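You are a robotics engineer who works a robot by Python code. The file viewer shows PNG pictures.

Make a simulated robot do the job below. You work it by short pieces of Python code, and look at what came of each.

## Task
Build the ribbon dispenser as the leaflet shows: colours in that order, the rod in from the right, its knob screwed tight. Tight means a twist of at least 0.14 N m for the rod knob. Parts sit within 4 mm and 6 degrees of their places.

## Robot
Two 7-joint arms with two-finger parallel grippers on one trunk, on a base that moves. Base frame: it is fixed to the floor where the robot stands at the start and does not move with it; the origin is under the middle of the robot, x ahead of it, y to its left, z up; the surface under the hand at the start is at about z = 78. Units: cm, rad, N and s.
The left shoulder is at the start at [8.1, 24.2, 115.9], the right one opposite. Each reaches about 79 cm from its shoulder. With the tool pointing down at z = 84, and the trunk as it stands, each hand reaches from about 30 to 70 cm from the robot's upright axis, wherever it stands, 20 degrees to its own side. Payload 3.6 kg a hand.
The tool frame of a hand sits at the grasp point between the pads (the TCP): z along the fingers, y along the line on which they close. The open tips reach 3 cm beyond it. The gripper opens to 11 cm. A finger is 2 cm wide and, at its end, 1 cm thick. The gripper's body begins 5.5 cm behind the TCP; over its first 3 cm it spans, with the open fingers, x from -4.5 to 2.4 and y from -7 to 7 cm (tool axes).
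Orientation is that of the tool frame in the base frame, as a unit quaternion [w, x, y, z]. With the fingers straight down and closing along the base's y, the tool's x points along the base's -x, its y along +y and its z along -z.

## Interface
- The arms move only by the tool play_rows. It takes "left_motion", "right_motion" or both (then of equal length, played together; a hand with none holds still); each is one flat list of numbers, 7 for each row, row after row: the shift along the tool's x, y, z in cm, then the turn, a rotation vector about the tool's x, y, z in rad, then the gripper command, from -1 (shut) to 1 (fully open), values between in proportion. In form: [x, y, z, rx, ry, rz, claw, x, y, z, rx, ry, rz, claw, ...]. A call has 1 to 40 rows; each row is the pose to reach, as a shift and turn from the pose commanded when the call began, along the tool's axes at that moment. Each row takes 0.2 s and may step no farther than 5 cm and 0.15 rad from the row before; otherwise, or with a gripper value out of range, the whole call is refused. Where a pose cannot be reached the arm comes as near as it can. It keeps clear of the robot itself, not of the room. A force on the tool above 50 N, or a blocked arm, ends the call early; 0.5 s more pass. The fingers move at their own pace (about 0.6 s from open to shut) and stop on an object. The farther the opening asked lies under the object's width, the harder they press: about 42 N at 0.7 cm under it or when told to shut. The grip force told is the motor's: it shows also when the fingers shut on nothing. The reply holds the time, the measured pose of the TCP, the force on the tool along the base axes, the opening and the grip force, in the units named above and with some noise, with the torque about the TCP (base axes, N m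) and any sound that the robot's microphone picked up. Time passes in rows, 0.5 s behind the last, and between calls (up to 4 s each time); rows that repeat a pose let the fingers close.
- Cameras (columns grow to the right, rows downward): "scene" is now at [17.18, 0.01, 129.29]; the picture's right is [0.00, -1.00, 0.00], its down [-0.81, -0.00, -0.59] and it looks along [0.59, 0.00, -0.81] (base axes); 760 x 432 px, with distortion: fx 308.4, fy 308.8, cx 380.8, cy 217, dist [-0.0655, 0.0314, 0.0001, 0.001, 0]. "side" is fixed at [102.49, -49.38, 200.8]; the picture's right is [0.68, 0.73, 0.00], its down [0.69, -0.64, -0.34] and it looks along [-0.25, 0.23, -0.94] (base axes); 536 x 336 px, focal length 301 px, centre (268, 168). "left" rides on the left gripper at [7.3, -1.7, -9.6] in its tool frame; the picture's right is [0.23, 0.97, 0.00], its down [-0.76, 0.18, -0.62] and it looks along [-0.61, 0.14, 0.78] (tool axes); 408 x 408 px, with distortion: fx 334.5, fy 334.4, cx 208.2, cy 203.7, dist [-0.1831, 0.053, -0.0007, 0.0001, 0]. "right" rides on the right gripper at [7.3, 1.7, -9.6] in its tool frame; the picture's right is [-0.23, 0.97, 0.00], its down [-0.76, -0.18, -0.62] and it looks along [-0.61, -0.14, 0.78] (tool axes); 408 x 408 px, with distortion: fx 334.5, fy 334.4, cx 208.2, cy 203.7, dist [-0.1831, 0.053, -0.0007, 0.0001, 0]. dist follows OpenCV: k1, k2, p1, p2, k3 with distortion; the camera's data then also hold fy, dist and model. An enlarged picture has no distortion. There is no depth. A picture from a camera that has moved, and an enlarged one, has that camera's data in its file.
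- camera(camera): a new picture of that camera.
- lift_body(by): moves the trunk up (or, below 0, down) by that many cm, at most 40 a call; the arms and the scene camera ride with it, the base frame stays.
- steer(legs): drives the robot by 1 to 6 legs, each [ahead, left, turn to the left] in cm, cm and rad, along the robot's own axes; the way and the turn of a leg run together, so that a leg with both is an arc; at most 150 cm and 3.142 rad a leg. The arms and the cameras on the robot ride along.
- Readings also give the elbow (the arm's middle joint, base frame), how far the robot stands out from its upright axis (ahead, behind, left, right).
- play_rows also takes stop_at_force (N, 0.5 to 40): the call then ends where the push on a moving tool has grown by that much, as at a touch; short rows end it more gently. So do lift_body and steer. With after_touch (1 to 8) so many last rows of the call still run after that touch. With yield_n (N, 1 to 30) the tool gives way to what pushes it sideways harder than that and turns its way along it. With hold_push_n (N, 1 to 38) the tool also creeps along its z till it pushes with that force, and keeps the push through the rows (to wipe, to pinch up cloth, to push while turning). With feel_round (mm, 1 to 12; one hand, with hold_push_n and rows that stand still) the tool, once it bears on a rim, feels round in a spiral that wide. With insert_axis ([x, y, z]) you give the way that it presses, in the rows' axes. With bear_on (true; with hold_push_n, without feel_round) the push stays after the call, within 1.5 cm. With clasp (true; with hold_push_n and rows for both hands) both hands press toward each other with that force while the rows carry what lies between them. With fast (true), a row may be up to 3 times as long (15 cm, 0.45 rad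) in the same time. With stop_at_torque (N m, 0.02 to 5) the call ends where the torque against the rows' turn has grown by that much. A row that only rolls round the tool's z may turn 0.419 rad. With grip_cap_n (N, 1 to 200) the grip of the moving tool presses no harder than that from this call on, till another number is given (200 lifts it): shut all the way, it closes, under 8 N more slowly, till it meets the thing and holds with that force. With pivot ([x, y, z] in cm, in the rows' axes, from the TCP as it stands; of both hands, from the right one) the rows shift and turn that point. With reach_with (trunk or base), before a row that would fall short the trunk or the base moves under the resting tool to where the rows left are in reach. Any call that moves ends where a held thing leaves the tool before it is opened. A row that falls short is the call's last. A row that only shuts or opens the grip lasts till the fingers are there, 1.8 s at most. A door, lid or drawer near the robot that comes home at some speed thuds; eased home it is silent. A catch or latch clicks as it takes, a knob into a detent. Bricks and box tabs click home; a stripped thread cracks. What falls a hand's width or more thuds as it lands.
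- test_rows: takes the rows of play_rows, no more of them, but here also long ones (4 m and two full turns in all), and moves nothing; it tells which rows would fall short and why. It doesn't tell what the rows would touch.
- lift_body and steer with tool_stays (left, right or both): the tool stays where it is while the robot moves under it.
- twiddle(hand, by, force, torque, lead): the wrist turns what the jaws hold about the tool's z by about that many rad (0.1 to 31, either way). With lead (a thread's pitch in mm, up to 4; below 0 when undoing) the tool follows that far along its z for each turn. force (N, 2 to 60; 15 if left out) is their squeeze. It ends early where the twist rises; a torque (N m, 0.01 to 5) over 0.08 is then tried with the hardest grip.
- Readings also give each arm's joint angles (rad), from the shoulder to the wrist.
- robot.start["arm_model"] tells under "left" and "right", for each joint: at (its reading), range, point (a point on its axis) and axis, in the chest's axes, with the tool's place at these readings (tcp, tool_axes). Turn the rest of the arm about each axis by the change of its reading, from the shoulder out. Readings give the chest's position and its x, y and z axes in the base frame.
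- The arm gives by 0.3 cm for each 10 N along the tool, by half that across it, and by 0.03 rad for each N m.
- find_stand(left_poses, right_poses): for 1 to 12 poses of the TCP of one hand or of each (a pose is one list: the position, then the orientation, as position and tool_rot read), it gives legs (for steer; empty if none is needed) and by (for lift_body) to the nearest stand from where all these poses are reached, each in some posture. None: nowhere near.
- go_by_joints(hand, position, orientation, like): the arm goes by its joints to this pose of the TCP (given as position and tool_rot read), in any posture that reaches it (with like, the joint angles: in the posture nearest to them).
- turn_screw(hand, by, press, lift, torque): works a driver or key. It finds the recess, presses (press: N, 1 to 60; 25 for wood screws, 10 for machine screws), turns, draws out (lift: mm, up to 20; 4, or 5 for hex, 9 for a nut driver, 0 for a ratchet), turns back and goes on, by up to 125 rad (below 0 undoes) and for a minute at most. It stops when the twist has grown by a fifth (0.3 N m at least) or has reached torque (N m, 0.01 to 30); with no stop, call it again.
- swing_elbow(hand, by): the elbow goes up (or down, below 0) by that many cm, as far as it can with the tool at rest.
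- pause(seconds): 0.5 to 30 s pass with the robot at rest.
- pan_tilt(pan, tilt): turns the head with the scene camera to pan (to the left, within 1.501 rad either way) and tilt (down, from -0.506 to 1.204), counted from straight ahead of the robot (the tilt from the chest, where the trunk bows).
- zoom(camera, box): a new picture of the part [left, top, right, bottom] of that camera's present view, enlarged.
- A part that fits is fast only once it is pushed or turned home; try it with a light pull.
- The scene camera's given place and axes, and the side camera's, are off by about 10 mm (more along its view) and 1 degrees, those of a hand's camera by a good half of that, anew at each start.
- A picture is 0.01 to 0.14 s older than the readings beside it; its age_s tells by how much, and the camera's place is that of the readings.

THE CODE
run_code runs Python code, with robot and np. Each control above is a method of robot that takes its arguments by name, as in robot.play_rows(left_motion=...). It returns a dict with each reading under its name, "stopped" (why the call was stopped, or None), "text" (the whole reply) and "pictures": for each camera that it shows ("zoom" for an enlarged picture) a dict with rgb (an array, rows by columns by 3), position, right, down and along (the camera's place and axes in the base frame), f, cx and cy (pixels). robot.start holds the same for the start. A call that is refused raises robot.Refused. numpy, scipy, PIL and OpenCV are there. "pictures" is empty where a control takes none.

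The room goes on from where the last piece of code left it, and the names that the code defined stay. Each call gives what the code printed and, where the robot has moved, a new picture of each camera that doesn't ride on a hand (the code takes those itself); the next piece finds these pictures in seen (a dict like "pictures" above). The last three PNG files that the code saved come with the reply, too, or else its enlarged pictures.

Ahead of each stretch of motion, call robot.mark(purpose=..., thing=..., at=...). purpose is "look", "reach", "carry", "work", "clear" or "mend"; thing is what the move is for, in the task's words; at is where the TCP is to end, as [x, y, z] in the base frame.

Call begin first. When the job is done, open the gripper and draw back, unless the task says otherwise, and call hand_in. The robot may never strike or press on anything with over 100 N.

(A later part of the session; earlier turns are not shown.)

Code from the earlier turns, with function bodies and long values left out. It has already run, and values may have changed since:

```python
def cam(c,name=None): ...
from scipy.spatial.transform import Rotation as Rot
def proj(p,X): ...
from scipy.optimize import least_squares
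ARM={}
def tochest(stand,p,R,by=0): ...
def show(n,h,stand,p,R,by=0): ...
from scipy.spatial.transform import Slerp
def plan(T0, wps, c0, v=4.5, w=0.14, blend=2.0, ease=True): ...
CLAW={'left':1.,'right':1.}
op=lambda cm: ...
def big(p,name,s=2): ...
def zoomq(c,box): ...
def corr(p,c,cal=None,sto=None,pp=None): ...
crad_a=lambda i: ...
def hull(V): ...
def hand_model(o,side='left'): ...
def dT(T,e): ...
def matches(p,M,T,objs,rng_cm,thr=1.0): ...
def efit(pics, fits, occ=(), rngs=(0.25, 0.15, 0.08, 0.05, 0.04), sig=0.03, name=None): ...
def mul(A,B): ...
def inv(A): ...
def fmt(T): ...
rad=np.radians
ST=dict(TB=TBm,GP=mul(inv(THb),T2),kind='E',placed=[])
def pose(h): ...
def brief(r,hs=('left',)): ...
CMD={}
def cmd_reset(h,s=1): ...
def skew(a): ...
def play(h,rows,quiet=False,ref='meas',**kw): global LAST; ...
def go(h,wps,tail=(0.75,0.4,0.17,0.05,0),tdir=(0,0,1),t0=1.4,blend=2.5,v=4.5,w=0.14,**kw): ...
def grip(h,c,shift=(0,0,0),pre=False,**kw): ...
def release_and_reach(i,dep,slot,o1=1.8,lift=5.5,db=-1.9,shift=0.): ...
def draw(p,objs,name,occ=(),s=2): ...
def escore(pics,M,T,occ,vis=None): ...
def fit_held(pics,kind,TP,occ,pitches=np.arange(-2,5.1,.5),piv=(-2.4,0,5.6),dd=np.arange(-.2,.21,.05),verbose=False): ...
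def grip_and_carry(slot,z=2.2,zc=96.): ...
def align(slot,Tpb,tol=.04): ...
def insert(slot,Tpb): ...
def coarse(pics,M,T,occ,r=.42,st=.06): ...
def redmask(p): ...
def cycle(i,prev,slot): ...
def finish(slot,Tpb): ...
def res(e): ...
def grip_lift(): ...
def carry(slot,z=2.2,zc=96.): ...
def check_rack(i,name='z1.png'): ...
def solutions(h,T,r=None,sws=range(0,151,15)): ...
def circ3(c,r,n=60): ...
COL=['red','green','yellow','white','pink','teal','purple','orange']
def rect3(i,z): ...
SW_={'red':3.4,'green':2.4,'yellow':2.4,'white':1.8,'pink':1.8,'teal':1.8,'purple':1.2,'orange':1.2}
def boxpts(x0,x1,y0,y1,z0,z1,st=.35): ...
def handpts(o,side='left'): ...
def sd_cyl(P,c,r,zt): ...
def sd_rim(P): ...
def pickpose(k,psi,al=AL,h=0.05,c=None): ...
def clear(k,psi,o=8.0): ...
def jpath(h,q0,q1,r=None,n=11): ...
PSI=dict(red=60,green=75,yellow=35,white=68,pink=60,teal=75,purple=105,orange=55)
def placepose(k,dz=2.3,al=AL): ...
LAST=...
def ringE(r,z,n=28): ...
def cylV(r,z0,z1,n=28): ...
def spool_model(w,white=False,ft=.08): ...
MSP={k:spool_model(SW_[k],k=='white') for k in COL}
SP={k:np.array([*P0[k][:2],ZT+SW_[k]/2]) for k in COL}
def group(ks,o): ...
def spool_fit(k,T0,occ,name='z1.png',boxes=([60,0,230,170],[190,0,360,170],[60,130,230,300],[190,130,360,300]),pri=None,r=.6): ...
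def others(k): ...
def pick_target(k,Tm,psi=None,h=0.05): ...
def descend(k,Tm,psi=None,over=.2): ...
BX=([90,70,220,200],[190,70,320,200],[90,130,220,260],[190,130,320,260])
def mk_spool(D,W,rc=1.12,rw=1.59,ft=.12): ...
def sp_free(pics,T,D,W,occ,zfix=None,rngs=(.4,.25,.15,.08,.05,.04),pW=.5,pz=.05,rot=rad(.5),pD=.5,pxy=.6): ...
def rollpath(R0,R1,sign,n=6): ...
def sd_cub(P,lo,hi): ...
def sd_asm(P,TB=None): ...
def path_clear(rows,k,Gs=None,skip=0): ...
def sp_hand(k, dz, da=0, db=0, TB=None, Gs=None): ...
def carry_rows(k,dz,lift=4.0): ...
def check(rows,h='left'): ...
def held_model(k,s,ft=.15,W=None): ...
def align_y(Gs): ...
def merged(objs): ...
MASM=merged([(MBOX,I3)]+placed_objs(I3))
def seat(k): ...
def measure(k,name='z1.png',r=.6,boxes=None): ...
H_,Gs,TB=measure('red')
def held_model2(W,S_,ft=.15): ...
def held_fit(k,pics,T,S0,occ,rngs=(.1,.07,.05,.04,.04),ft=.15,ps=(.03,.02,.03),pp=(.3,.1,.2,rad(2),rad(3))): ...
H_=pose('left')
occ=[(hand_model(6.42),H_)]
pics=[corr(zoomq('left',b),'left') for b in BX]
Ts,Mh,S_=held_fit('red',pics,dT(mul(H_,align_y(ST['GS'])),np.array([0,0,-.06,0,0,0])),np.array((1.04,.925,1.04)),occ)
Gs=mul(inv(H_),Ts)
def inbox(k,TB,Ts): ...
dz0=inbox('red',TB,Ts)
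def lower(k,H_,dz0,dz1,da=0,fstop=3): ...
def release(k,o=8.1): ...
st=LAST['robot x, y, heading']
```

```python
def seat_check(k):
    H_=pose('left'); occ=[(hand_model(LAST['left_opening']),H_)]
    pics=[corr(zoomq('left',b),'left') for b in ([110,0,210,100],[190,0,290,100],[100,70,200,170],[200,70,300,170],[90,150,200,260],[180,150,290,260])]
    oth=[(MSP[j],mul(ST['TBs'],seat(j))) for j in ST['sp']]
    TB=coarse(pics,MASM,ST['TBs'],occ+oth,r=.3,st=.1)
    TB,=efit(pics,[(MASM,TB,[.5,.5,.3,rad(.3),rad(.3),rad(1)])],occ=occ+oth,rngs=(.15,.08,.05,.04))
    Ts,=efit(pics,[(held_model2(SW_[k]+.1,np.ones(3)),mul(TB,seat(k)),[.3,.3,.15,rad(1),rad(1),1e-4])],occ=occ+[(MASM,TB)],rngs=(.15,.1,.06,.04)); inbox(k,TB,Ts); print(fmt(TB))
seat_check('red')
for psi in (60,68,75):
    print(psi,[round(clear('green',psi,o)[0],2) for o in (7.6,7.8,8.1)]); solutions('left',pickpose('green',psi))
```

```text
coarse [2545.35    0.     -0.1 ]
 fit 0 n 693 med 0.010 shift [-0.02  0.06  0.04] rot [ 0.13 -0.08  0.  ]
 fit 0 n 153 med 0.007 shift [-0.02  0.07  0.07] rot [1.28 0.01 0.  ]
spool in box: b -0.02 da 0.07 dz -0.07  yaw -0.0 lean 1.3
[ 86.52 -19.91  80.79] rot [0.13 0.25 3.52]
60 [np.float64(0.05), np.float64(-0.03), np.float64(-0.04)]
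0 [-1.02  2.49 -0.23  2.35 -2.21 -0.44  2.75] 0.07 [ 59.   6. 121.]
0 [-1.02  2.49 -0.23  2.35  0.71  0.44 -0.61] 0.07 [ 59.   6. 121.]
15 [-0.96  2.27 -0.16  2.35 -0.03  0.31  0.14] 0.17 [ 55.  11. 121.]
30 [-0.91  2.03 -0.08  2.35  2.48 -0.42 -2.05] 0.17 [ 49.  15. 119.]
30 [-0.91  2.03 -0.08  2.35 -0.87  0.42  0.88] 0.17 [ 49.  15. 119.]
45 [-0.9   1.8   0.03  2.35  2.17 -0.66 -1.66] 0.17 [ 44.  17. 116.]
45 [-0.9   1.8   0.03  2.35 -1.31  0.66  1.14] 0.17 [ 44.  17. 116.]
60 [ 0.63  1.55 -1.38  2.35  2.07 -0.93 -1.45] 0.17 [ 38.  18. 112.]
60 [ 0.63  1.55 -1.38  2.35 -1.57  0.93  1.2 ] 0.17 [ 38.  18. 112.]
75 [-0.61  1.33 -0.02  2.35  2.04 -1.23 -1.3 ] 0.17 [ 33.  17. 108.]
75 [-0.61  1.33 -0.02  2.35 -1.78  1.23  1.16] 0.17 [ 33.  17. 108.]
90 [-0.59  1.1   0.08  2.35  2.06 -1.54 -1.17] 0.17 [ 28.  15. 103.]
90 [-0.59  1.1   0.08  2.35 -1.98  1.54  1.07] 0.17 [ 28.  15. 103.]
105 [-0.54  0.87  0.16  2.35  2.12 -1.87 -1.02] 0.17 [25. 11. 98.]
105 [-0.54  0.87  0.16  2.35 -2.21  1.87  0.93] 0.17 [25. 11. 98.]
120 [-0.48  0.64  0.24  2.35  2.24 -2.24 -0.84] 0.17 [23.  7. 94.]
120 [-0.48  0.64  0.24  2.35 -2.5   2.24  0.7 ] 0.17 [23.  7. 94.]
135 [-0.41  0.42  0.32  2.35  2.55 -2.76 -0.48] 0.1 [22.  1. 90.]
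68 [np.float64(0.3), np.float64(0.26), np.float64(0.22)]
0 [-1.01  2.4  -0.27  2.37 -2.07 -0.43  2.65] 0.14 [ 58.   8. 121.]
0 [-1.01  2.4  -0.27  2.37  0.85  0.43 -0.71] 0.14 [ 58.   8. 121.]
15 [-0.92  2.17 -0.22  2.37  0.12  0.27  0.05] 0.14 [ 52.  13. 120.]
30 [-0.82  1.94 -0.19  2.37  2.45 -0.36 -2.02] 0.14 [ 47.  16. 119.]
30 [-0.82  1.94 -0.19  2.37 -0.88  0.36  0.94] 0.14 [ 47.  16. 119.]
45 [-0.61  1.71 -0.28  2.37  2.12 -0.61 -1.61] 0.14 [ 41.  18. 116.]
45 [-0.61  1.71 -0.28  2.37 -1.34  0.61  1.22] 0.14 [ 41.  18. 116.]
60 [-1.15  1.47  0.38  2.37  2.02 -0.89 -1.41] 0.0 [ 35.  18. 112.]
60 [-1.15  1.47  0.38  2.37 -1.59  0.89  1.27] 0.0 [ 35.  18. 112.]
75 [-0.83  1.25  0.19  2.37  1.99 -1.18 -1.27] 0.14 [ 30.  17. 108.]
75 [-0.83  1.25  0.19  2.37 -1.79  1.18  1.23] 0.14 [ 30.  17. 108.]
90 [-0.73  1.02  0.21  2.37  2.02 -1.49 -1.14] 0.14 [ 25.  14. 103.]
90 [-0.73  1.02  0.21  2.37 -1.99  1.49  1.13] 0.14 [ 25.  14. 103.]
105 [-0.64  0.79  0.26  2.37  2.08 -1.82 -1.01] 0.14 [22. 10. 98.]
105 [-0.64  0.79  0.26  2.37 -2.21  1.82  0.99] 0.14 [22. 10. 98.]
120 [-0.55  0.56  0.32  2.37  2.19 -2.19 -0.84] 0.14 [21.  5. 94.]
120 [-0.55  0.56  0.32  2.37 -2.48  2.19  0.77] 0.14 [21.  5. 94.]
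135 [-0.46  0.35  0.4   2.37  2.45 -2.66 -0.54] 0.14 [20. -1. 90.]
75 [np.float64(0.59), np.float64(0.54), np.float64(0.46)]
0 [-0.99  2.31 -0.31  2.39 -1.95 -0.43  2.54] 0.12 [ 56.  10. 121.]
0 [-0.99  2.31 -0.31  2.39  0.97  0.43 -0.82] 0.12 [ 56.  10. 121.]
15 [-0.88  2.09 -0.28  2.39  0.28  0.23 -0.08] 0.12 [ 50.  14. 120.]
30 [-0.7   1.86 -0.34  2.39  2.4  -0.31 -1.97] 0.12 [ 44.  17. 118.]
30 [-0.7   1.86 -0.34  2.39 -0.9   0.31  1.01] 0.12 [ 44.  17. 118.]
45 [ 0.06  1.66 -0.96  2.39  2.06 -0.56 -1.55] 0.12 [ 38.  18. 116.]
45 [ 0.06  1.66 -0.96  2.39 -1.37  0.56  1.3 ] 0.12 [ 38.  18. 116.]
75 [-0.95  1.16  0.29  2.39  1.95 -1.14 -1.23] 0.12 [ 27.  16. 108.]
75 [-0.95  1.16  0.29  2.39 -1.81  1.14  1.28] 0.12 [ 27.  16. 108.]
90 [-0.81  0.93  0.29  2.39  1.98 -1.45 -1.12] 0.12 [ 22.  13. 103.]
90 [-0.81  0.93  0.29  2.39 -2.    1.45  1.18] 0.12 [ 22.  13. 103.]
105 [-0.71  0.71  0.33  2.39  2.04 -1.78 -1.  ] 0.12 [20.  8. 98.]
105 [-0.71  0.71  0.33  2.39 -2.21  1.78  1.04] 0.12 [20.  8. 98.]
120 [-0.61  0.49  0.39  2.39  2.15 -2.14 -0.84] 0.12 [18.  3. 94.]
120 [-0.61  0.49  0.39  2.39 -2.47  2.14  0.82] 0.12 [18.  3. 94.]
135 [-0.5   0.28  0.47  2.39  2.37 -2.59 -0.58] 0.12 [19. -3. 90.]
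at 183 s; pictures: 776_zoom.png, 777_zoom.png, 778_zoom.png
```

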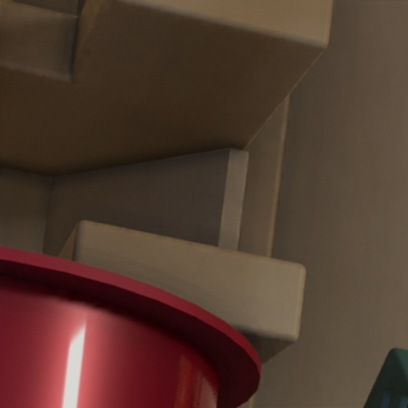

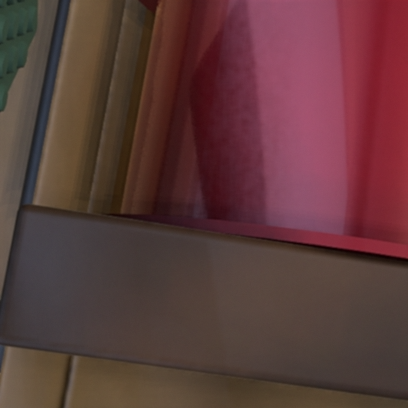

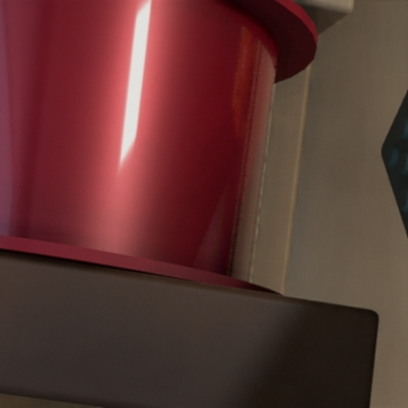

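```python
OFF=np.array([-.55,-.25,.12])
def reach_rows(k,hov=4.0,o=8.1,up=4.5,bulge=(0,0,0),off=None,T0=None):
    off=OFF if off is None else off
    T0=T0 or CMD['left']; c=op(o); pe,Re=pick_target(k,(SP[k]+off,np.eye(3))); pe=pe+[0,0,hov]; fR,tw,an=rollpath(T0[1],Re,-1); p1=T0[0]+[-.0,0,up]; wps=[(p1,T0[1],c)]; pe2=pe+[0,0,1.0]
    for s in np.linspace(0,1,7)[1:]:
        p=p1+(pe2-p1)*s+np.array(bulge)*np.sin(np.pi*s); p[2]=pe2[2]+(p1[2]-pe2[2])*(1-s**2.2)+bulge[2]*np.sin(np.pi*s); wps.append((p,fR(s),c))
    return plan(T0,wps,CLAW['left'],v=4.0,w=.145,blend=3.0)+[(pe+[0,0,z],Re,c) for z in (.5,.2,.05,0)]
def dline(rows,by=0,h='left'):
    st=LAST['robot x, y, heading']; out=[]
    for p,R,c in rows:
        pc,Rc,c_,M=tochest(st,p,R,by+LAST['chest position'][2]-116.1); m=ARM[h]; W=pc+Rc@m['Rt'].T@(m['W']-m['tcp']); out.append('%.0f'%np.linalg.norm(W-m['S']))
    return ' '.join(out)
PSI['green']=73
rows=reach_rows('green',hov=3.5,o=7.9); print(path_clear(rows,'red')); print(dline(rows)); print(dline(rows,6)); check(rows)
```

```text
asm1.6 asm2.8 asm1.9 asm1.5 asm1.4 asm2.8 asm4.5 asm6.6 rim8.1 rim7.0 rim6.7 rim6.7 tab6.9 pur6.3 pur5.3 pur4.7 pur4.4 gre4.0 gre2.9 gre2.6 gre2.4 gre2.4 gre2.3 gre1.8 gre1.5 gre1.3 gre1.3
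55 53 51 50 48 46 44 43 41 39 38 36 35 33 32 30 29 28 27 26 25 24 24 24 25 25 25
56 55 53 51 49 48 46 44 43 41 40 38 37 36 34 33 32 31 30 29 29 29 28 29 29 29 29
27 every row is in reach
at 183 s; pictures: scene, side
```

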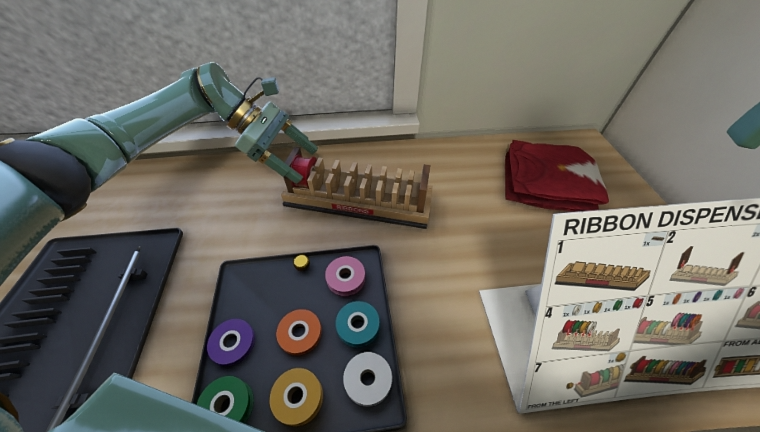

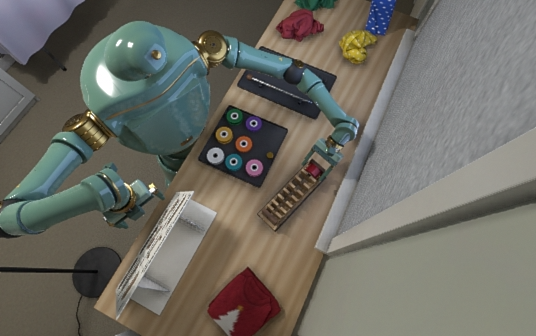

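```python
robot.mark(purpose='clear',thing='red spool',at=[float(x) for x in CMD['left'][0]+[0,0,5]])
r=robot.lift_body(by=5); LAST=r; brief(r); print(r['chest position'],r['chest axes']); cmd_reset('left'); cmd_reset('right')
rows=reach_rows('green',hov=3.5,o=7.9,up=0.01); print(path_clear(rows,'red')); print(dline(rows))
if check(rows):
    robot.mark(purpose='reach',thing='green spool',at=[float(x) for x in pick_target('green',(SP['green']+OFF,np.eye(3)))[0]])
    r=play('left',rows,ref='cmd'); big(cam('left'),'b.png',2)
```

```text
left t 184.0 p [85.7  -7.56 93.29] F [-0.4, -0.1, 0.4] T [-0.01, 0.01, -0.04] open 8.11 g 0.0 elb [56.35, 6.34, 110.61] q [ 1.26  0.78 -1.16  0.89 -1.54  1.65 -2.05]
[31.06, -37.13, 120.42] [[0.9907, -0.0283, -0.1331], [0.0285, 0.9996, -0.0001], [0.1331, -0.0037, 0.9911]]
asm3.3 asm2.3 asm1.7 asm1.5 asm2.7 asm4.4 asm6.4 tab8.5 rim7.3 rim7.0 rim6.9 tab7.1 pur6.5 pur5.5 pur4.9 pur4.6 gre4.2 gre3.0 gre2.7 gre2.5 gre2.4 gre2.3 gre1.8 gre1.5 gre1.3 gre1.3
54 53 51 49 48 46 44 43 41 39 38 37 35 34 33 31 30 29 29 28 28 28 28 28 28 28
26 every row is in reach
left t 189.3 p [ 43.46 -12.96  85.01] F [0.3, 0.0, 0.2] T [0.02, 0.01, 0.03] open 7.92 g 0.0 elb [35.65, 18.19, 117.59] q [ 0.49  1.58 -1.38  2.34 -1.47  0.68  1.32]
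at 189 s; pictures: scene, side, b.png
```

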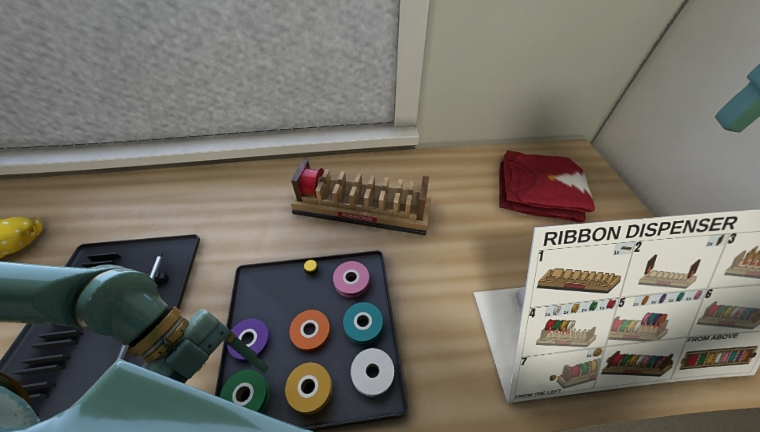

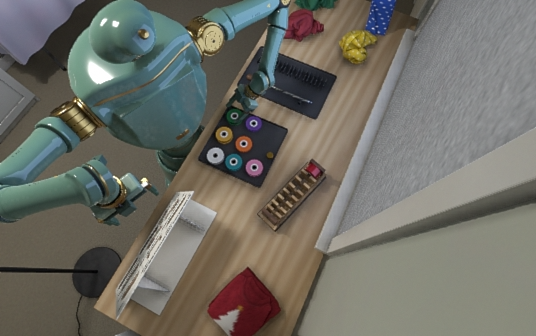

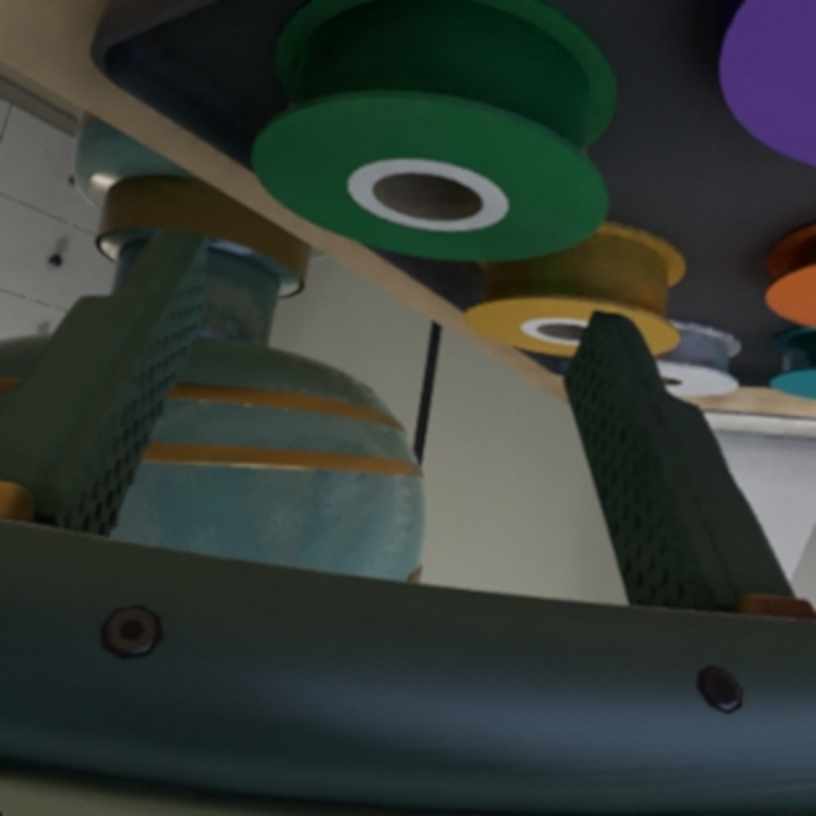

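```python
BXH=([90,0,210,120],[190,0,310,120],[110,50,220,160],[200,50,320,170])
def hover_fit(k,name='z1.png'):
    H_=pose('left'); occ=[(hand_model(LAST['left_opening']),H_)]+others(k); pics=[corr(zoomq('left',b),'left') for b in BXH]
    M=held_model2(SW_[k]+.1,np.ones(3)); T=coarse(pics,M,(SP[k]+OFF,np.eye(3)),occ,r=.56,st=.08)
    T,M,S_=held_fit(k,pics,T,np.array([1,1,1+.1/SW_[k]]),occ,rngs=(.2,.12,.08,.05,.04,.04),ps=(1e-4,1e-4,.05),pp=(.4,.4,.2,rad(.4),rad(.4)))
    W=S_[2]*SW_[k]; T=(T[0]+[0,0,(SW_[k]-W)/2],T[1]); print('W %.2f'%W,'offset',np.round(T[0]-SP[k],2),'in hand',np.round(mul(inv(H_),T)[0],2))
    if name: draw(corr(zoomq('left',[50,0,370,320]),'left'),[(M,(T[0]-[0,0,(SW_[k]-W)/2],T[1]))],name,occ=occ)
    return mul(mul(CMD['left'],inv(H_)),T)
Tsp=hover_fit('green'); print(np.round(pick_target('green',Tsp)[0]-CMD['left'][0],2))
```

```text
coarse [2106.44    0.16   -0.16]
 held n 560 med 0.006 cost 23 shift [-0.05 -0.01 -0.03] rot [0.1 0.1] scale [1.   1.   1.03]
W 2.48 offset [-0.46 -0.26 -0.13] in hand [3.03 0.01 4.92]
[ 0.2   0.24 -3.9 ]
at 189 s; pictures: z1.png
```

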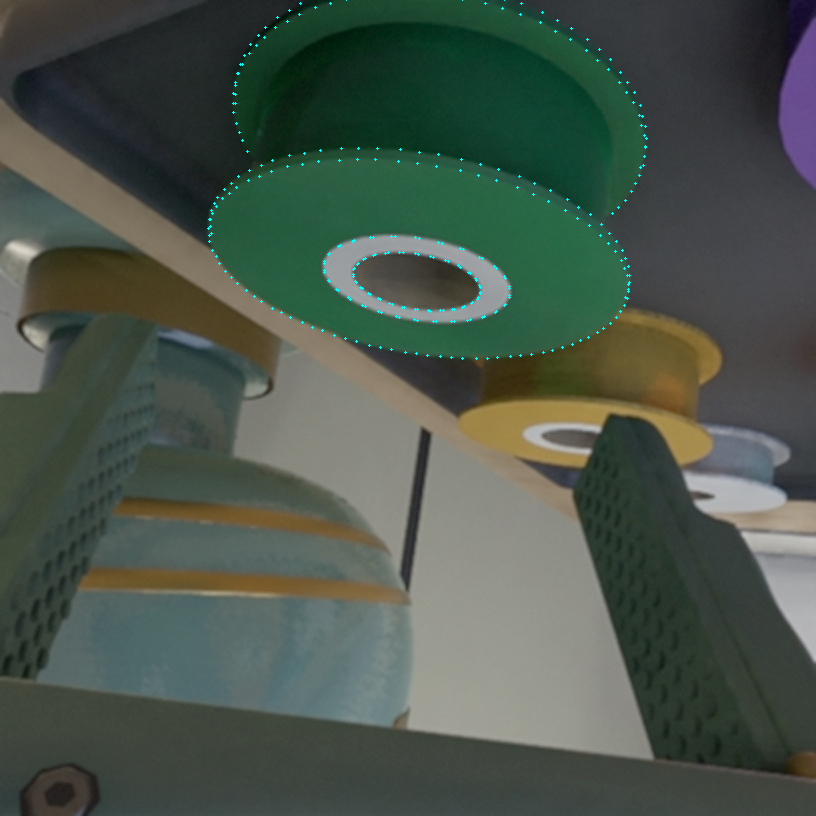

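```python
def pick(k,Tsp,o=6.3):
    r=descend(k,Tsp); p,R=pick_target(k,Tsp,h=0); dzf=CMD['left'][0][2]-p[2]; print('floor touch at %.2f'%dzf)
    if abs(dzf)>.25: big(cam('left'),'b.png',2); raise RuntimeError('unexpected height')
    H0=CMD['left']; G0=align_y(mul(inv(H0),(Tsp[0]+[0,0,.05],Tsp[1]))); G0=(np.array([G0[0][0],-.08,G0[0][2]]),G0[1])
    r=grip('left',op(o)); ST['GS']=G0; return inhand(k)
def inhand(k,name='z1.png'):
    H_=pose('left'); o=LAST['left_opening']; occ=[(hand_model(o),H_)]; pics=[corr(zoomq('left',b),'left') for b in BX]
    Ts,Mh,S_=held_fit(k,pics,mul(H_,align_y(ST['GS'])),np.array([1,min(1,(o+.06)/7),1+.1/SW_[k]]),occ,rngs=(.12,.08,.06,.05,.04,.04),ps=(.003,.02,.003),pp=(.3,.1,.2,rad(1),rad(3)))
    Gs=mul(inv(H_),Ts); print('in hand',np.round(Gs[0],2),'axis',np.round(Gs[1][:,2],3),'change',np.round(Gs[0]-ST['GS'][0],2)); ST['GS']=Gs
    if name: draw(corr(zoomq('left',[80,50,330,300]),'left'),[(Mh,Ts)],name,occ=occ)
    return H_,Ts,Mh
H_,Ts,Mh=pick('green',Tsp)
```

```text
left t 192.1 p [ 43.57 -12.59  81.24] F [-0.5, 1.0, 0.5] T [0.0, 0.03, 0.01] open 7.92 g 0.2 elb [36.69, 17.37, 114.88] q [ 0.46  1.48 -1.4   2.21 -1.45  0.66  1.26]
  >> ["stopped in row 11 (left hand): the force on the tool changed by as much as was asked; the commanded pose now lies on the row's line, as far along as the tool got"]
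stopped: stopped in row 11 (left hand): the force on the tool changed by as much as was asked; the commanded pose now lies on the row's line, as far along as the tool got | target [ 43.58 -12.56  80.95] now [ 43.55 -12.69  81.19]
floor touch at 0.24
left t 193.1 p [ 43.58 -12.58  81.24] F [1.2, 0.9, 1.5] T [-0.02, -0.07, 0.01] open 6.49 g 9.7 elb [36.69, 17.37, 114.88] q [ 0.46  1.48 -1.4   2.21 -1.45  0.66  1.25]
 held n 443 med 0.009 cost 41 shift [ 0.17 -0.01  0.05] rot [ 0.3 -1.6] scale [1.   0.94 1.04]
in hand [ 0.1  -0.09  2.47] axis [-0.69 -0.   -0.72] change [-0.15 -0.01  0.09]
at 193 s; pictures: scene, side, z1.png
```

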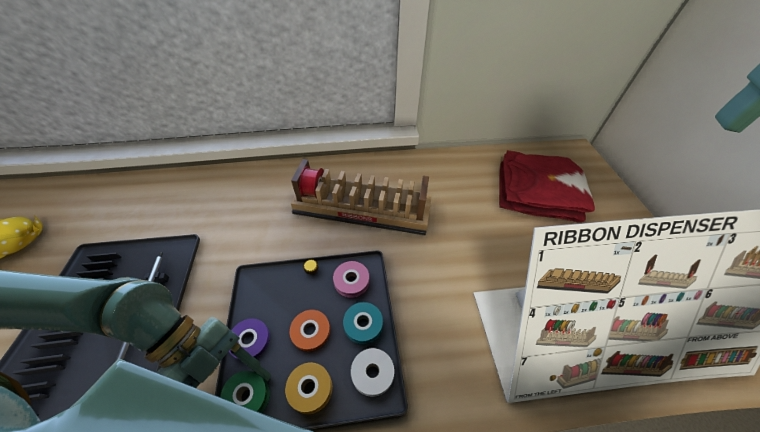

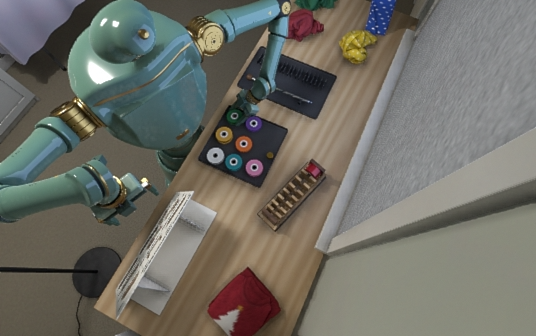

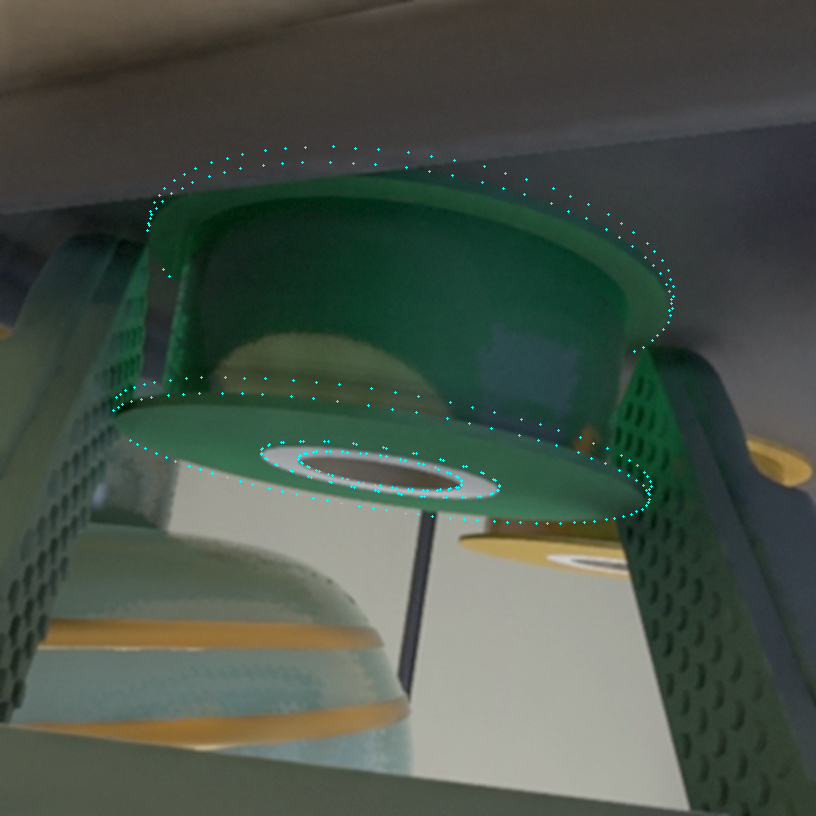

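```python
def inhand(k,name='z1.png',r=.36):
    H_=pose('left'); o=LAST['left_opening']; occ=[(hand_model(o),H_)]; pics=[corr(zoomq('left',b),'left') for b in BX]
    S0=np.array([1,min(1,(o+.06)/7),1+.1/SW_[k]]); M=held_model2(SW_[k],S0); T0=mul(H_,align_y(ST['GS'])); bs=(-1,)
    _,vis=escore(pics,M,T0,occ)
    for ry in (-4,-2,0,2,4):
        for dz in np.arange(-r,r+.01,.04):
            for dx in (-.2,0,.2):
                T=dT(T0,np.array([dx,0,dz,0,rad(ry),0])); s=escore(pics,M,T,occ,vis)[0]
                if s>bs[0]: bs=(s,T,ry,dz,dx)
    print(' coarse',np.round([bs[0],*bs[2:]],2))
    Ts,Mh,S_=held_fit(k,pics,bs[1],S0,occ,rngs=(.07,.06,.05,.04,.04),ps=(.003,.02,.003),pp=(.3,.1,.2,rad(1),rad(3)))
    Gs=mul(inv(H_),Ts); print('in hand',np.round(Gs[0],2),'axis',np.round(Gs[1][:,2],3),'change',np.round(Gs[0]-ST['GS'][0],2)); ST['GS']=Gs
    if name: draw(corr(zoomq('left',[80,50,330,300]),'left'),[(Mh,Ts)],name,occ=occ)
    return H_,Ts,Mh
H_,Ts,Mh=inhand('green'); Tn=pickpose('green',73,h=0); print('nominal',np.round(mul(inv(Tn),(SP['green']+[0,0,.05],np.eye(3)))[0],2))
```

```text
coarse [2574.96    2.      0.04    0.  ]
 held n 539 med 0.006 cost 23 shift [ 0.08  0.02 -0.02] rot [-0.1 -0.2] scale [1.   0.94 1.04]
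in hand [ 0.03 -0.07  2.51] axis [-0.71  0.   -0.7 ] change [-0.07  0.02  0.04]
nominal [-0.03  0.    2.31]
at 193 s; pictures: z1.png
```

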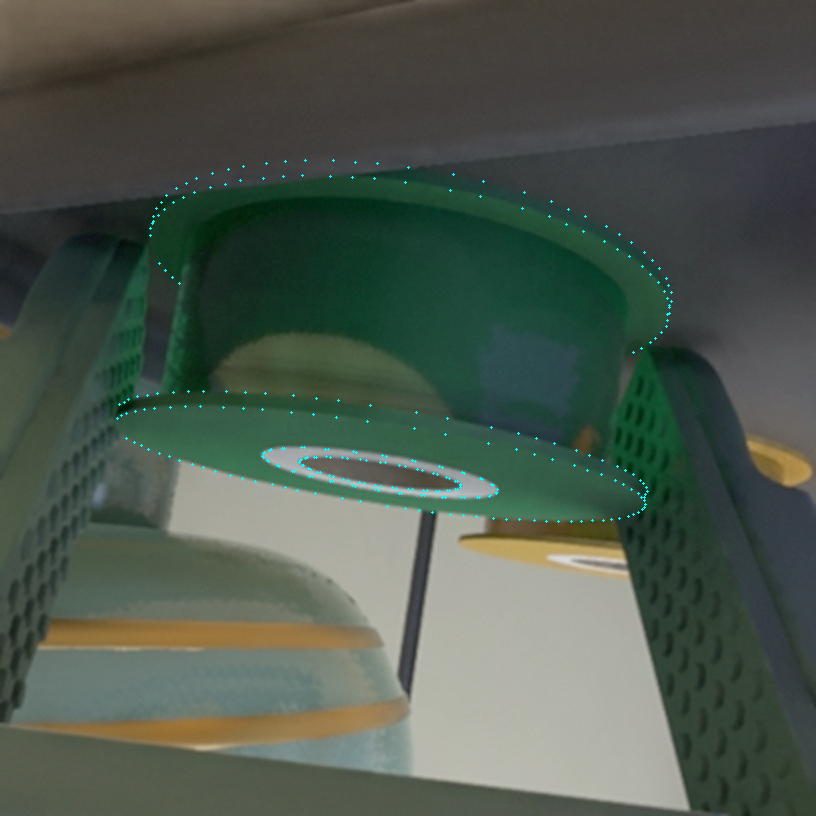

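```python
def carry(k,dz=6.0,lift=3.5,dry=False):
    rows=carry_rows(k,dz,lift); pc=path_clear(rows,k,ST['GS']); print(pc); print(dline(rows))
    import re
    m=min(float(x) for x in re.findall(r'-?\d+\.\d',pc)[3:])
    if check(rows) and m>.6 and not dry:
        robot.mark(purpose='carry',thing=k+' spool',at=[float(x) for x in sp_hand(k,1.7)[0]])
        play('left',rows,ref='cmd'); return True
    return False
def measure(k,name='z1.png',r=.6):
    H_,Ts,Mh=inhand(k,None,r=.2); occ=[(hand_model(LAST['left_opening']),H_)]
    pics=[corr(zoomq('left',b),'left') for b in ([110,0,210,100],[190,0,290,100],[100,70,200,170],[200,70,300,170],[90,180,200,290],[180,180,290,290])]
    oth=lambda TB:[(MSP[j],mul(TB,seat(j))) for j in ST['sp']]
    TB=coarse(pics,MASM,ST['TBs'],occ+[(Mh,Ts)]+oth(ST['TBs']),r=r,st=.1)
    TB,=efit(pics,[(MASM,TB,[.5,.5,.3,rad(.3),rad(.3),rad(1)])],occ=occ+[(Mh,Ts)]+oth(TB),rngs=(.2,.12,.08,.05,.04))
    print('TB',fmt(TB)); dz0=inbox(k,TB,Ts); ST['TBs']=TB
    draw(corr(zoomq('left',[50,0,370,320]),'left'),[(Mh,Ts),(MASM,TB)],name,occ=occ+oth(TB))
    return H_,dz0
if carry('green'): H_,dz0=measure('green')
```

```text
tab0.2 tab0.8 rim2.0 yel2.9 yel3.4 pur3.7 pur3.8 pur4.1 pur4.5 ora5.4 ora6.0 tab6.8 kno6.0 kno5.8 kno6.1 kno6.6 asm6.5 asm4.8 asm3.5 asm2.2 asm1.6 asm1.2 asm1.3 asm1.3 asm1.3 asm1.2 asm1.1 asm1.1
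31 31 29 29 29 30 31 32 33 34 35 36 38 39 41 42 44 46 47 49 51 52 54 54 54 54 55 55
28 every row is in reach
left t 198.7 p [ 86.01 -11.06  91.67] F [-0.3, -0.1, -0.7] T [0.01, 0.03, 0.01] open 6.49 g 10.2 elb [56.69, 5.41, 109.45] q [ 1.21  0.73 -1.11  0.96 -1.62  1.57 -1.92]
 coarse [2926.71    0.      0.      0.  ]
 held n 547 med 0.007 cost 21 shift [ 0.01 -0.   -0.01] rot [-0.1 -0. ] scale [1.   0.94 1.04]
in hand [ 0.03 -0.08  2.52] axis [-0.71  0.   -0.7 ] change [ 0.   -0.    0.01]
 coarse [3345.56    0.1    -0.  ]
 fit 0 n 783 med 0.010 shift [0.   0.03 0.01] rot [ 0.08 -0.26  0.07]
TB [ 86.42 -19.85  80.76] rot [0.09 0.08 3.59]
spool in box: b 0.09 da 0.30 dz 6.16  yaw 0.3 lean 0.0
at 199 s; pictures: scene, side, z1.png
```

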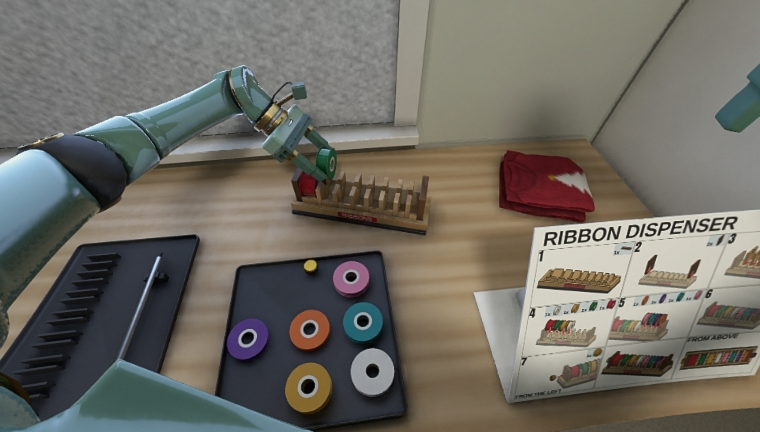

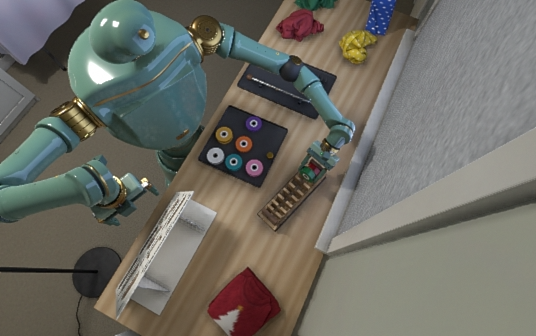

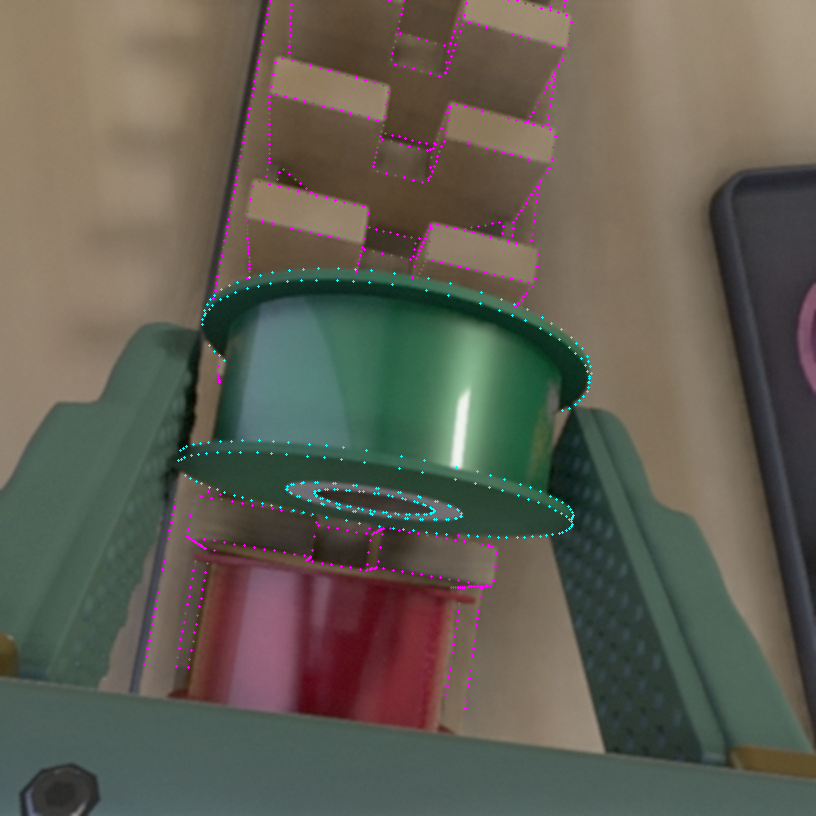

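```python
def min_dz(k,m=.17):
    P=handpts(LAST['left_opening'])
    for dz in np.arange(0,5,.05):
        Te=sp_hand(k,dz)
        if sd_asm(P@Te[1].T+Te[0],ST['TBs']).min()>m: return dz
def put(k,H_,dz0,o=8.1):
    dz1=min_dz(k); print('release height',round(dz1,2)); r=lower(k,H_,dz0,dz1)
    if r['stopped']: big(cam('left'),'b.png',2); return False
    G0=ST['GS']; inhand(k,None,r=.2)
    if abs(ST['GS'][1][:,2]@G0[1][:,2])<np.cos(rad(3)) or np.linalg.norm(ST['GS'][0]-G0[0])>.25: big(cam('left'),'b.png',2); print('moved in grip'); return False
    release(k,o); seat_check(k); big(cam('left'),'b.png',2); return True
put('green',H_,dz0)
```

```text
release height 1.6
finger clearance 0.18
left t 201.5 p [ 85.81 -11.46  87.16] F [-0.2, -0.8, 0.0] T [0.02, 0.01, -0.01] open 6.49 g 10.4 elb [57.11, 3.47, 107.84] q [ 1.16  0.66 -1.11  0.85 -1.6   1.52 -2.01]
 coarse [2913.22    0.      0.      0.  ]
 held n 548 med 0.007 cost 20 shift [0. 0. 0.] rot [ 0. -0.] scale [1.   0.94 1.04]
in hand [ 0.03 -0.08  2.52] axis [-0.71  0.   -0.7 ] change [-0.  0.  0.]
left t 202.5 p [ 85.8  -11.5   87.13] F [-0.7, 0.6, 0.1] T [0.02, -0.02, -0.01] open 8.1 g 0.1 elb [57.11, 3.47, 107.84] q [ 1.16  0.66 -1.12  0.85 -1.6   1.52 -2.01]
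 coarse [2669.8   -0.1   -0.1]
 fit 0 n 770 med 0.010 shift [-0.07 -0.03 -0.08] rot [-0.    0.25 -0.02]
 fit 0 n 312 med 0.005 shift [-0.03  0.14 -0.11] rot [-0.08 -0.01 -0.  ]
spool in box: b -0.03 da -0.11 dz -0.14  yaw 0.0 lean -0.1
[ 86.48 -19.96  80.67] rot [0.08 0.34 3.57]
at 203 s; pictures: scene, side, b.png
```

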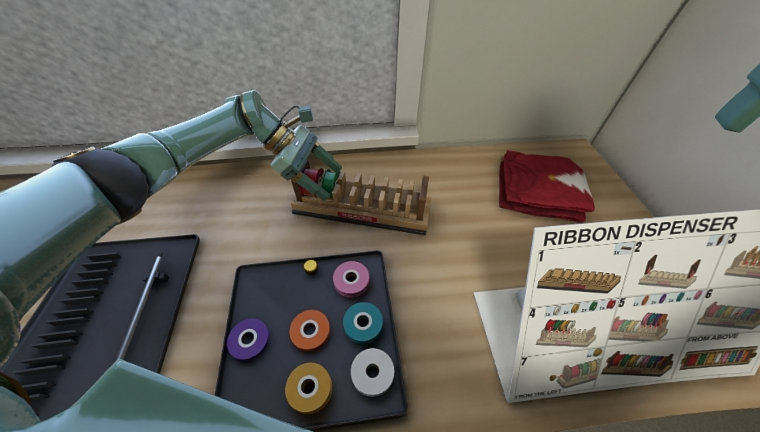

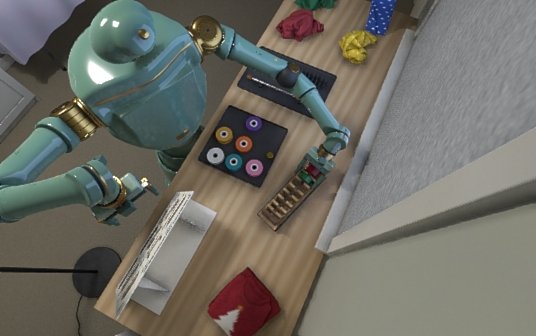

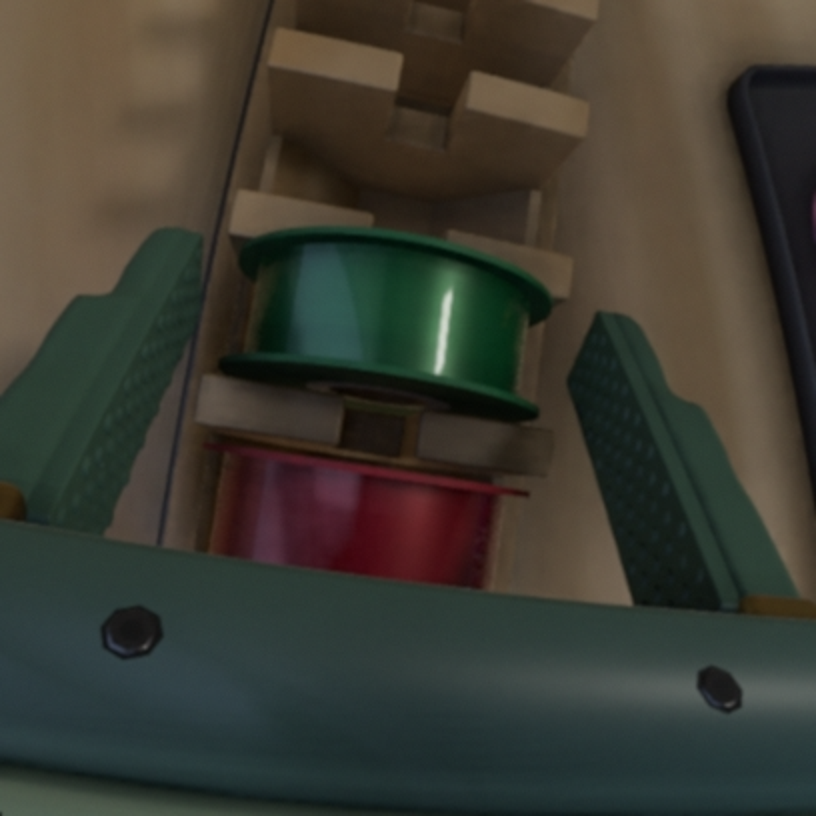

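```python
def reach(k,prev,hov=3.5,o=8.1,up=5.0,dry=False,bulge=(0,0,0)):
    import re
    rows=reach_rows(k,hov=hov,o=o,up=up,bulge=bulge); pc=path_clear(rows,prev); print(pc); print(dline(rows))
    m=min(float(x) for x in re.findall(r'-?\d+\.\d',pc)[2:])
    if check(rows) and m>.6 and not dry:
        robot.mark(purpose='reach',thing=k+' spool',at=[float(x) for x in pick_target(k,(SP[k]+OFF,np.eye(3)))[0]])
        play('left',rows,ref='cmd'); return True
    return False
print([(psi,round(clear('yellow',psi)[0],2)) for psi in (25,35,45,55,65,75,90)])
OFF=np.array([-.5,-.25,.05])
if reach('yellow','green'): Tsp=hover_fit('yellow')
```

```text
[(25, np.float64(1.57)), (35, np.float64(1.64)), (45, np.float64(1.57)), (55, np.float64(1.32)), (65, np.float64(0.84)), (75, np.float64(0.46)), (90, np.float64(0.02))]
asm0.9 asm2.1 asm1.0 asm0.7 asm1.9 asm3.3 asm5.3 rim7.4 kno5.7 kno5.3 kno4.8 kno5.2 ora5.1 ora4.3 ora4.0 ora3.9 yel3.1 yel2.5 yel2.3 yel2.3 yel1.8 yel1.5 yel1.4 yel1.3
55 53 52 50 49 47 46 44 43 41 40 39 37 36 35 34 33 32 32 32 32 32 33 33
24 every row is in reach
left t 207.5 p [ 48.14 -22.5   84.71] F [0.0, -0.9, -0.7] T [-0.04, 0.01, -0.04] open 8.1 g 0.1 elb [47.09, 10.66, 104.97] q [ 0.79  0.97 -1.34  2.14 -1.92  1.52  1.18]
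 coarse [2611.72   -0.32   -0.24]
 held n 567 med 0.005 cost 20 shift [ 0.   -0.01 -0.  ] rot [0.3 0. ] scale [1.   1.   1.03]
W 2.48 offset [-0.73  0.01 -0.18] in hand [ 2.53 -0.32  4.97]
at 208 s; pictures: scene, side, z1.png
```

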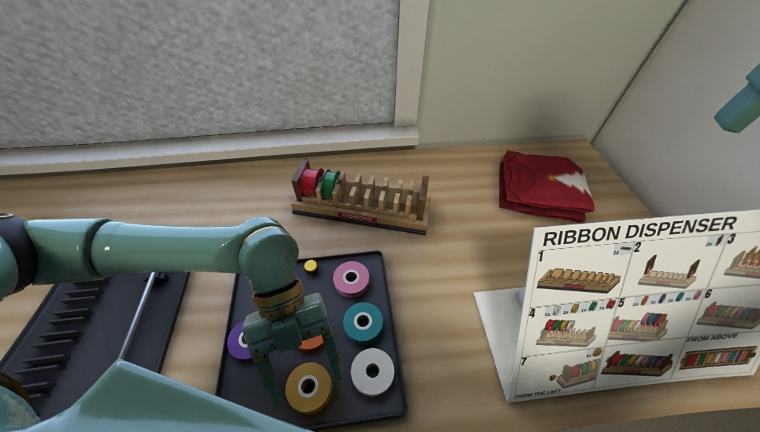

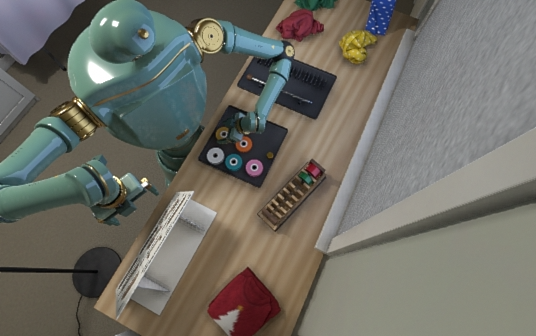

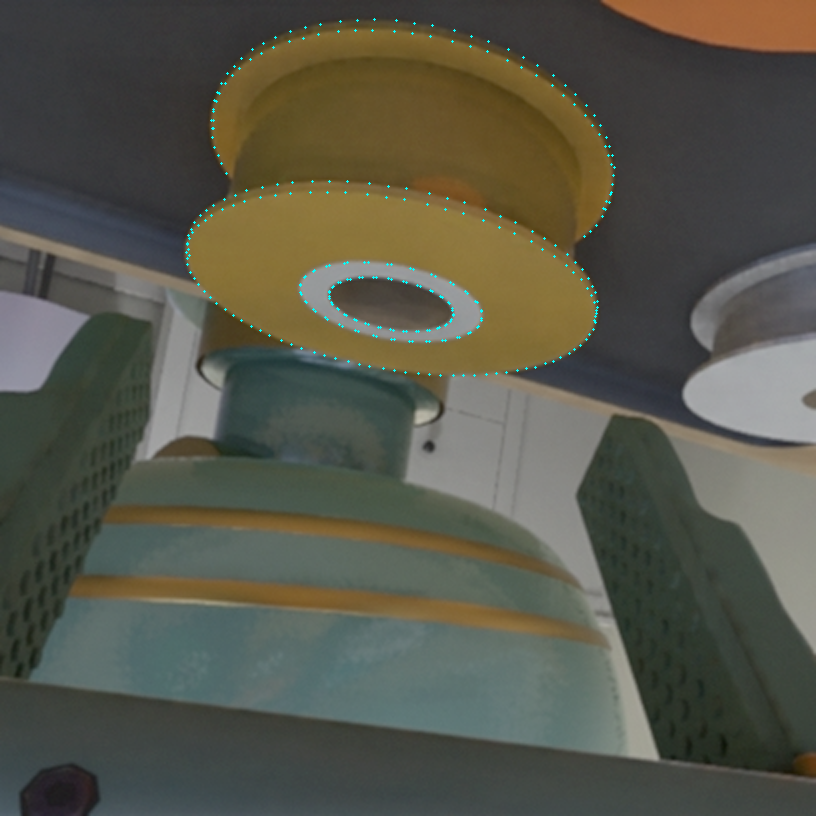

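```python
def descend(k,Tm,h=.25):
    p,R=pick_target(k,Tm,None,h=h); T0=CMD['left']; c=CLAW['left']
    H=T0[0][2]-p[2]; zs=list(np.linspace(H,.35,max(2,int(np.ceil((H-.35)/.49))+1))[1:])+[.1,0]; rows=[]
    for i,z in enumerate(zs):
        s=min(1,(i+1)/3); rows.append((np.array([*(T0[0][:2]*(1-s)+p[:2]*s),p[2]+z]),Slerp([0,1],Rot.from_matrix([T0[1],R]))(s).as_matrix(),c))
    robot.mark(purpose='reach',thing=k+' spool',at=[float(x) for x in p])
    r=play('left',rows,ref='cmd',stop_at_force=2.5); print('left to go %.2f'%(CMD['left'][0][2]-p[2])); return CMD['left'][0][2]-p[2]
def pick(k,Tsp,o=6.3):
    dzf=descend(k,Tsp)
    if dzf>.3: big(cam('left'),'b.png',2); raise RuntimeError('unexpected height')
    G0=align_y(mul(inv(CMD['left']),(Tsp[0]+[0,0,.05],Tsp[1]))); G0=(np.array([G0[0][0],-.08,G0[0][2]]),G0[1])
    r=grip('left',op(o)); ST['GS']=G0; inhand(k,'a.png')
    return 6.35<r['left_opening']<6.8 and np.linalg.norm(ST['GS'][0]-G0[0])<.4
if pick('yellow',Tsp) and carry('yellow'): H_,dz0=measure('yellow')
```

```text
left t 209.8 p [ 47.83 -22.52  81.34] F [0.1, 0.3, -0.2] T [0.02, 0.0, -0.02] open 8.1 g 0.0 elb [46.46, 10.06, 103.74] q [ 0.75  0.94 -1.37  2.06 -1.95  1.48  1.13]
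left to go 0.03
left t 210.5 p [ 47.91 -22.37  81.4 ] F [-0.2, 0.2, 0.4] T [-0.05, 0.04, -0.05] open 6.52 g 8.8 elb [46.68, 9.97, 103.54] q [ 0.75  0.94 -1.37  2.06 -1.95  1.47  1.13]
 coarse [2780.4    0.    -0.     0. ]
 held n 602 med 0.006 cost 26 shift [ 0.04 -0.    0.  ] rot [-0.1  0. ] scale [1.   0.94 1.04]
in hand [ 0.15 -0.08  2.53] axis [-0.71  0.   -0.7 ] change [-0.04 -0.    0.03]
tab0.2 rim0.7 rim1.8 ora3.3 ora3.5 ora3.7 ora4.0 ora4.3 ora4.7 ora5.3 pin5.3 pin5.3 pin5.6 pin6.1 pin6.9 asm5.1 asm3.7 asm2.6 asm1.9 asm1.5 asm1.4 asm1.3 asm1.3 asm1.3 asm1.1 asm1.1
35 34 33 33 33 34 35 36 37 38 39 41 42 43 45 46 47 49 50 52 53 53 54 54 54 54
26 every row is in reach
left t 215.7 p [ 86.06 -15.09  91.72] F [0.6, -0.5, -0.8] T [0.01, -0.01, 0.0] open 6.44 g 10.7 elb [57.03, 4.02, 109.2] q [ 1.2   0.69 -1.12  1.03 -1.62  1.48 -1.81]
 coarse [2794.23    0.      0.      0.  ]
 held n 587 med 0.005 cost 21 shift [-0.    0.   -0.01] rot [ 0. -0.] scale [1.   0.94 1.04]
in hand [ 0.15 -0.08  2.53] axis [-0.71  0.   -0.7 ] change [0. 0. 0.]
 coarse [3192.42   -0.     -0.1 ]
 fit 0 n 724 med 0.012 shift [-0.01  0.01  0.05] rot [-0.12  0.42 -0.01]
TB [ 86.43 -19.94  80.82] rot [-0.04  0.5   3.58]
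spool in box: b -0.10 da 0.03 dz 6.07  yaw -0.1 lean 0.1
at 216 s; pictures: scene, side, a.png, z1.png
```

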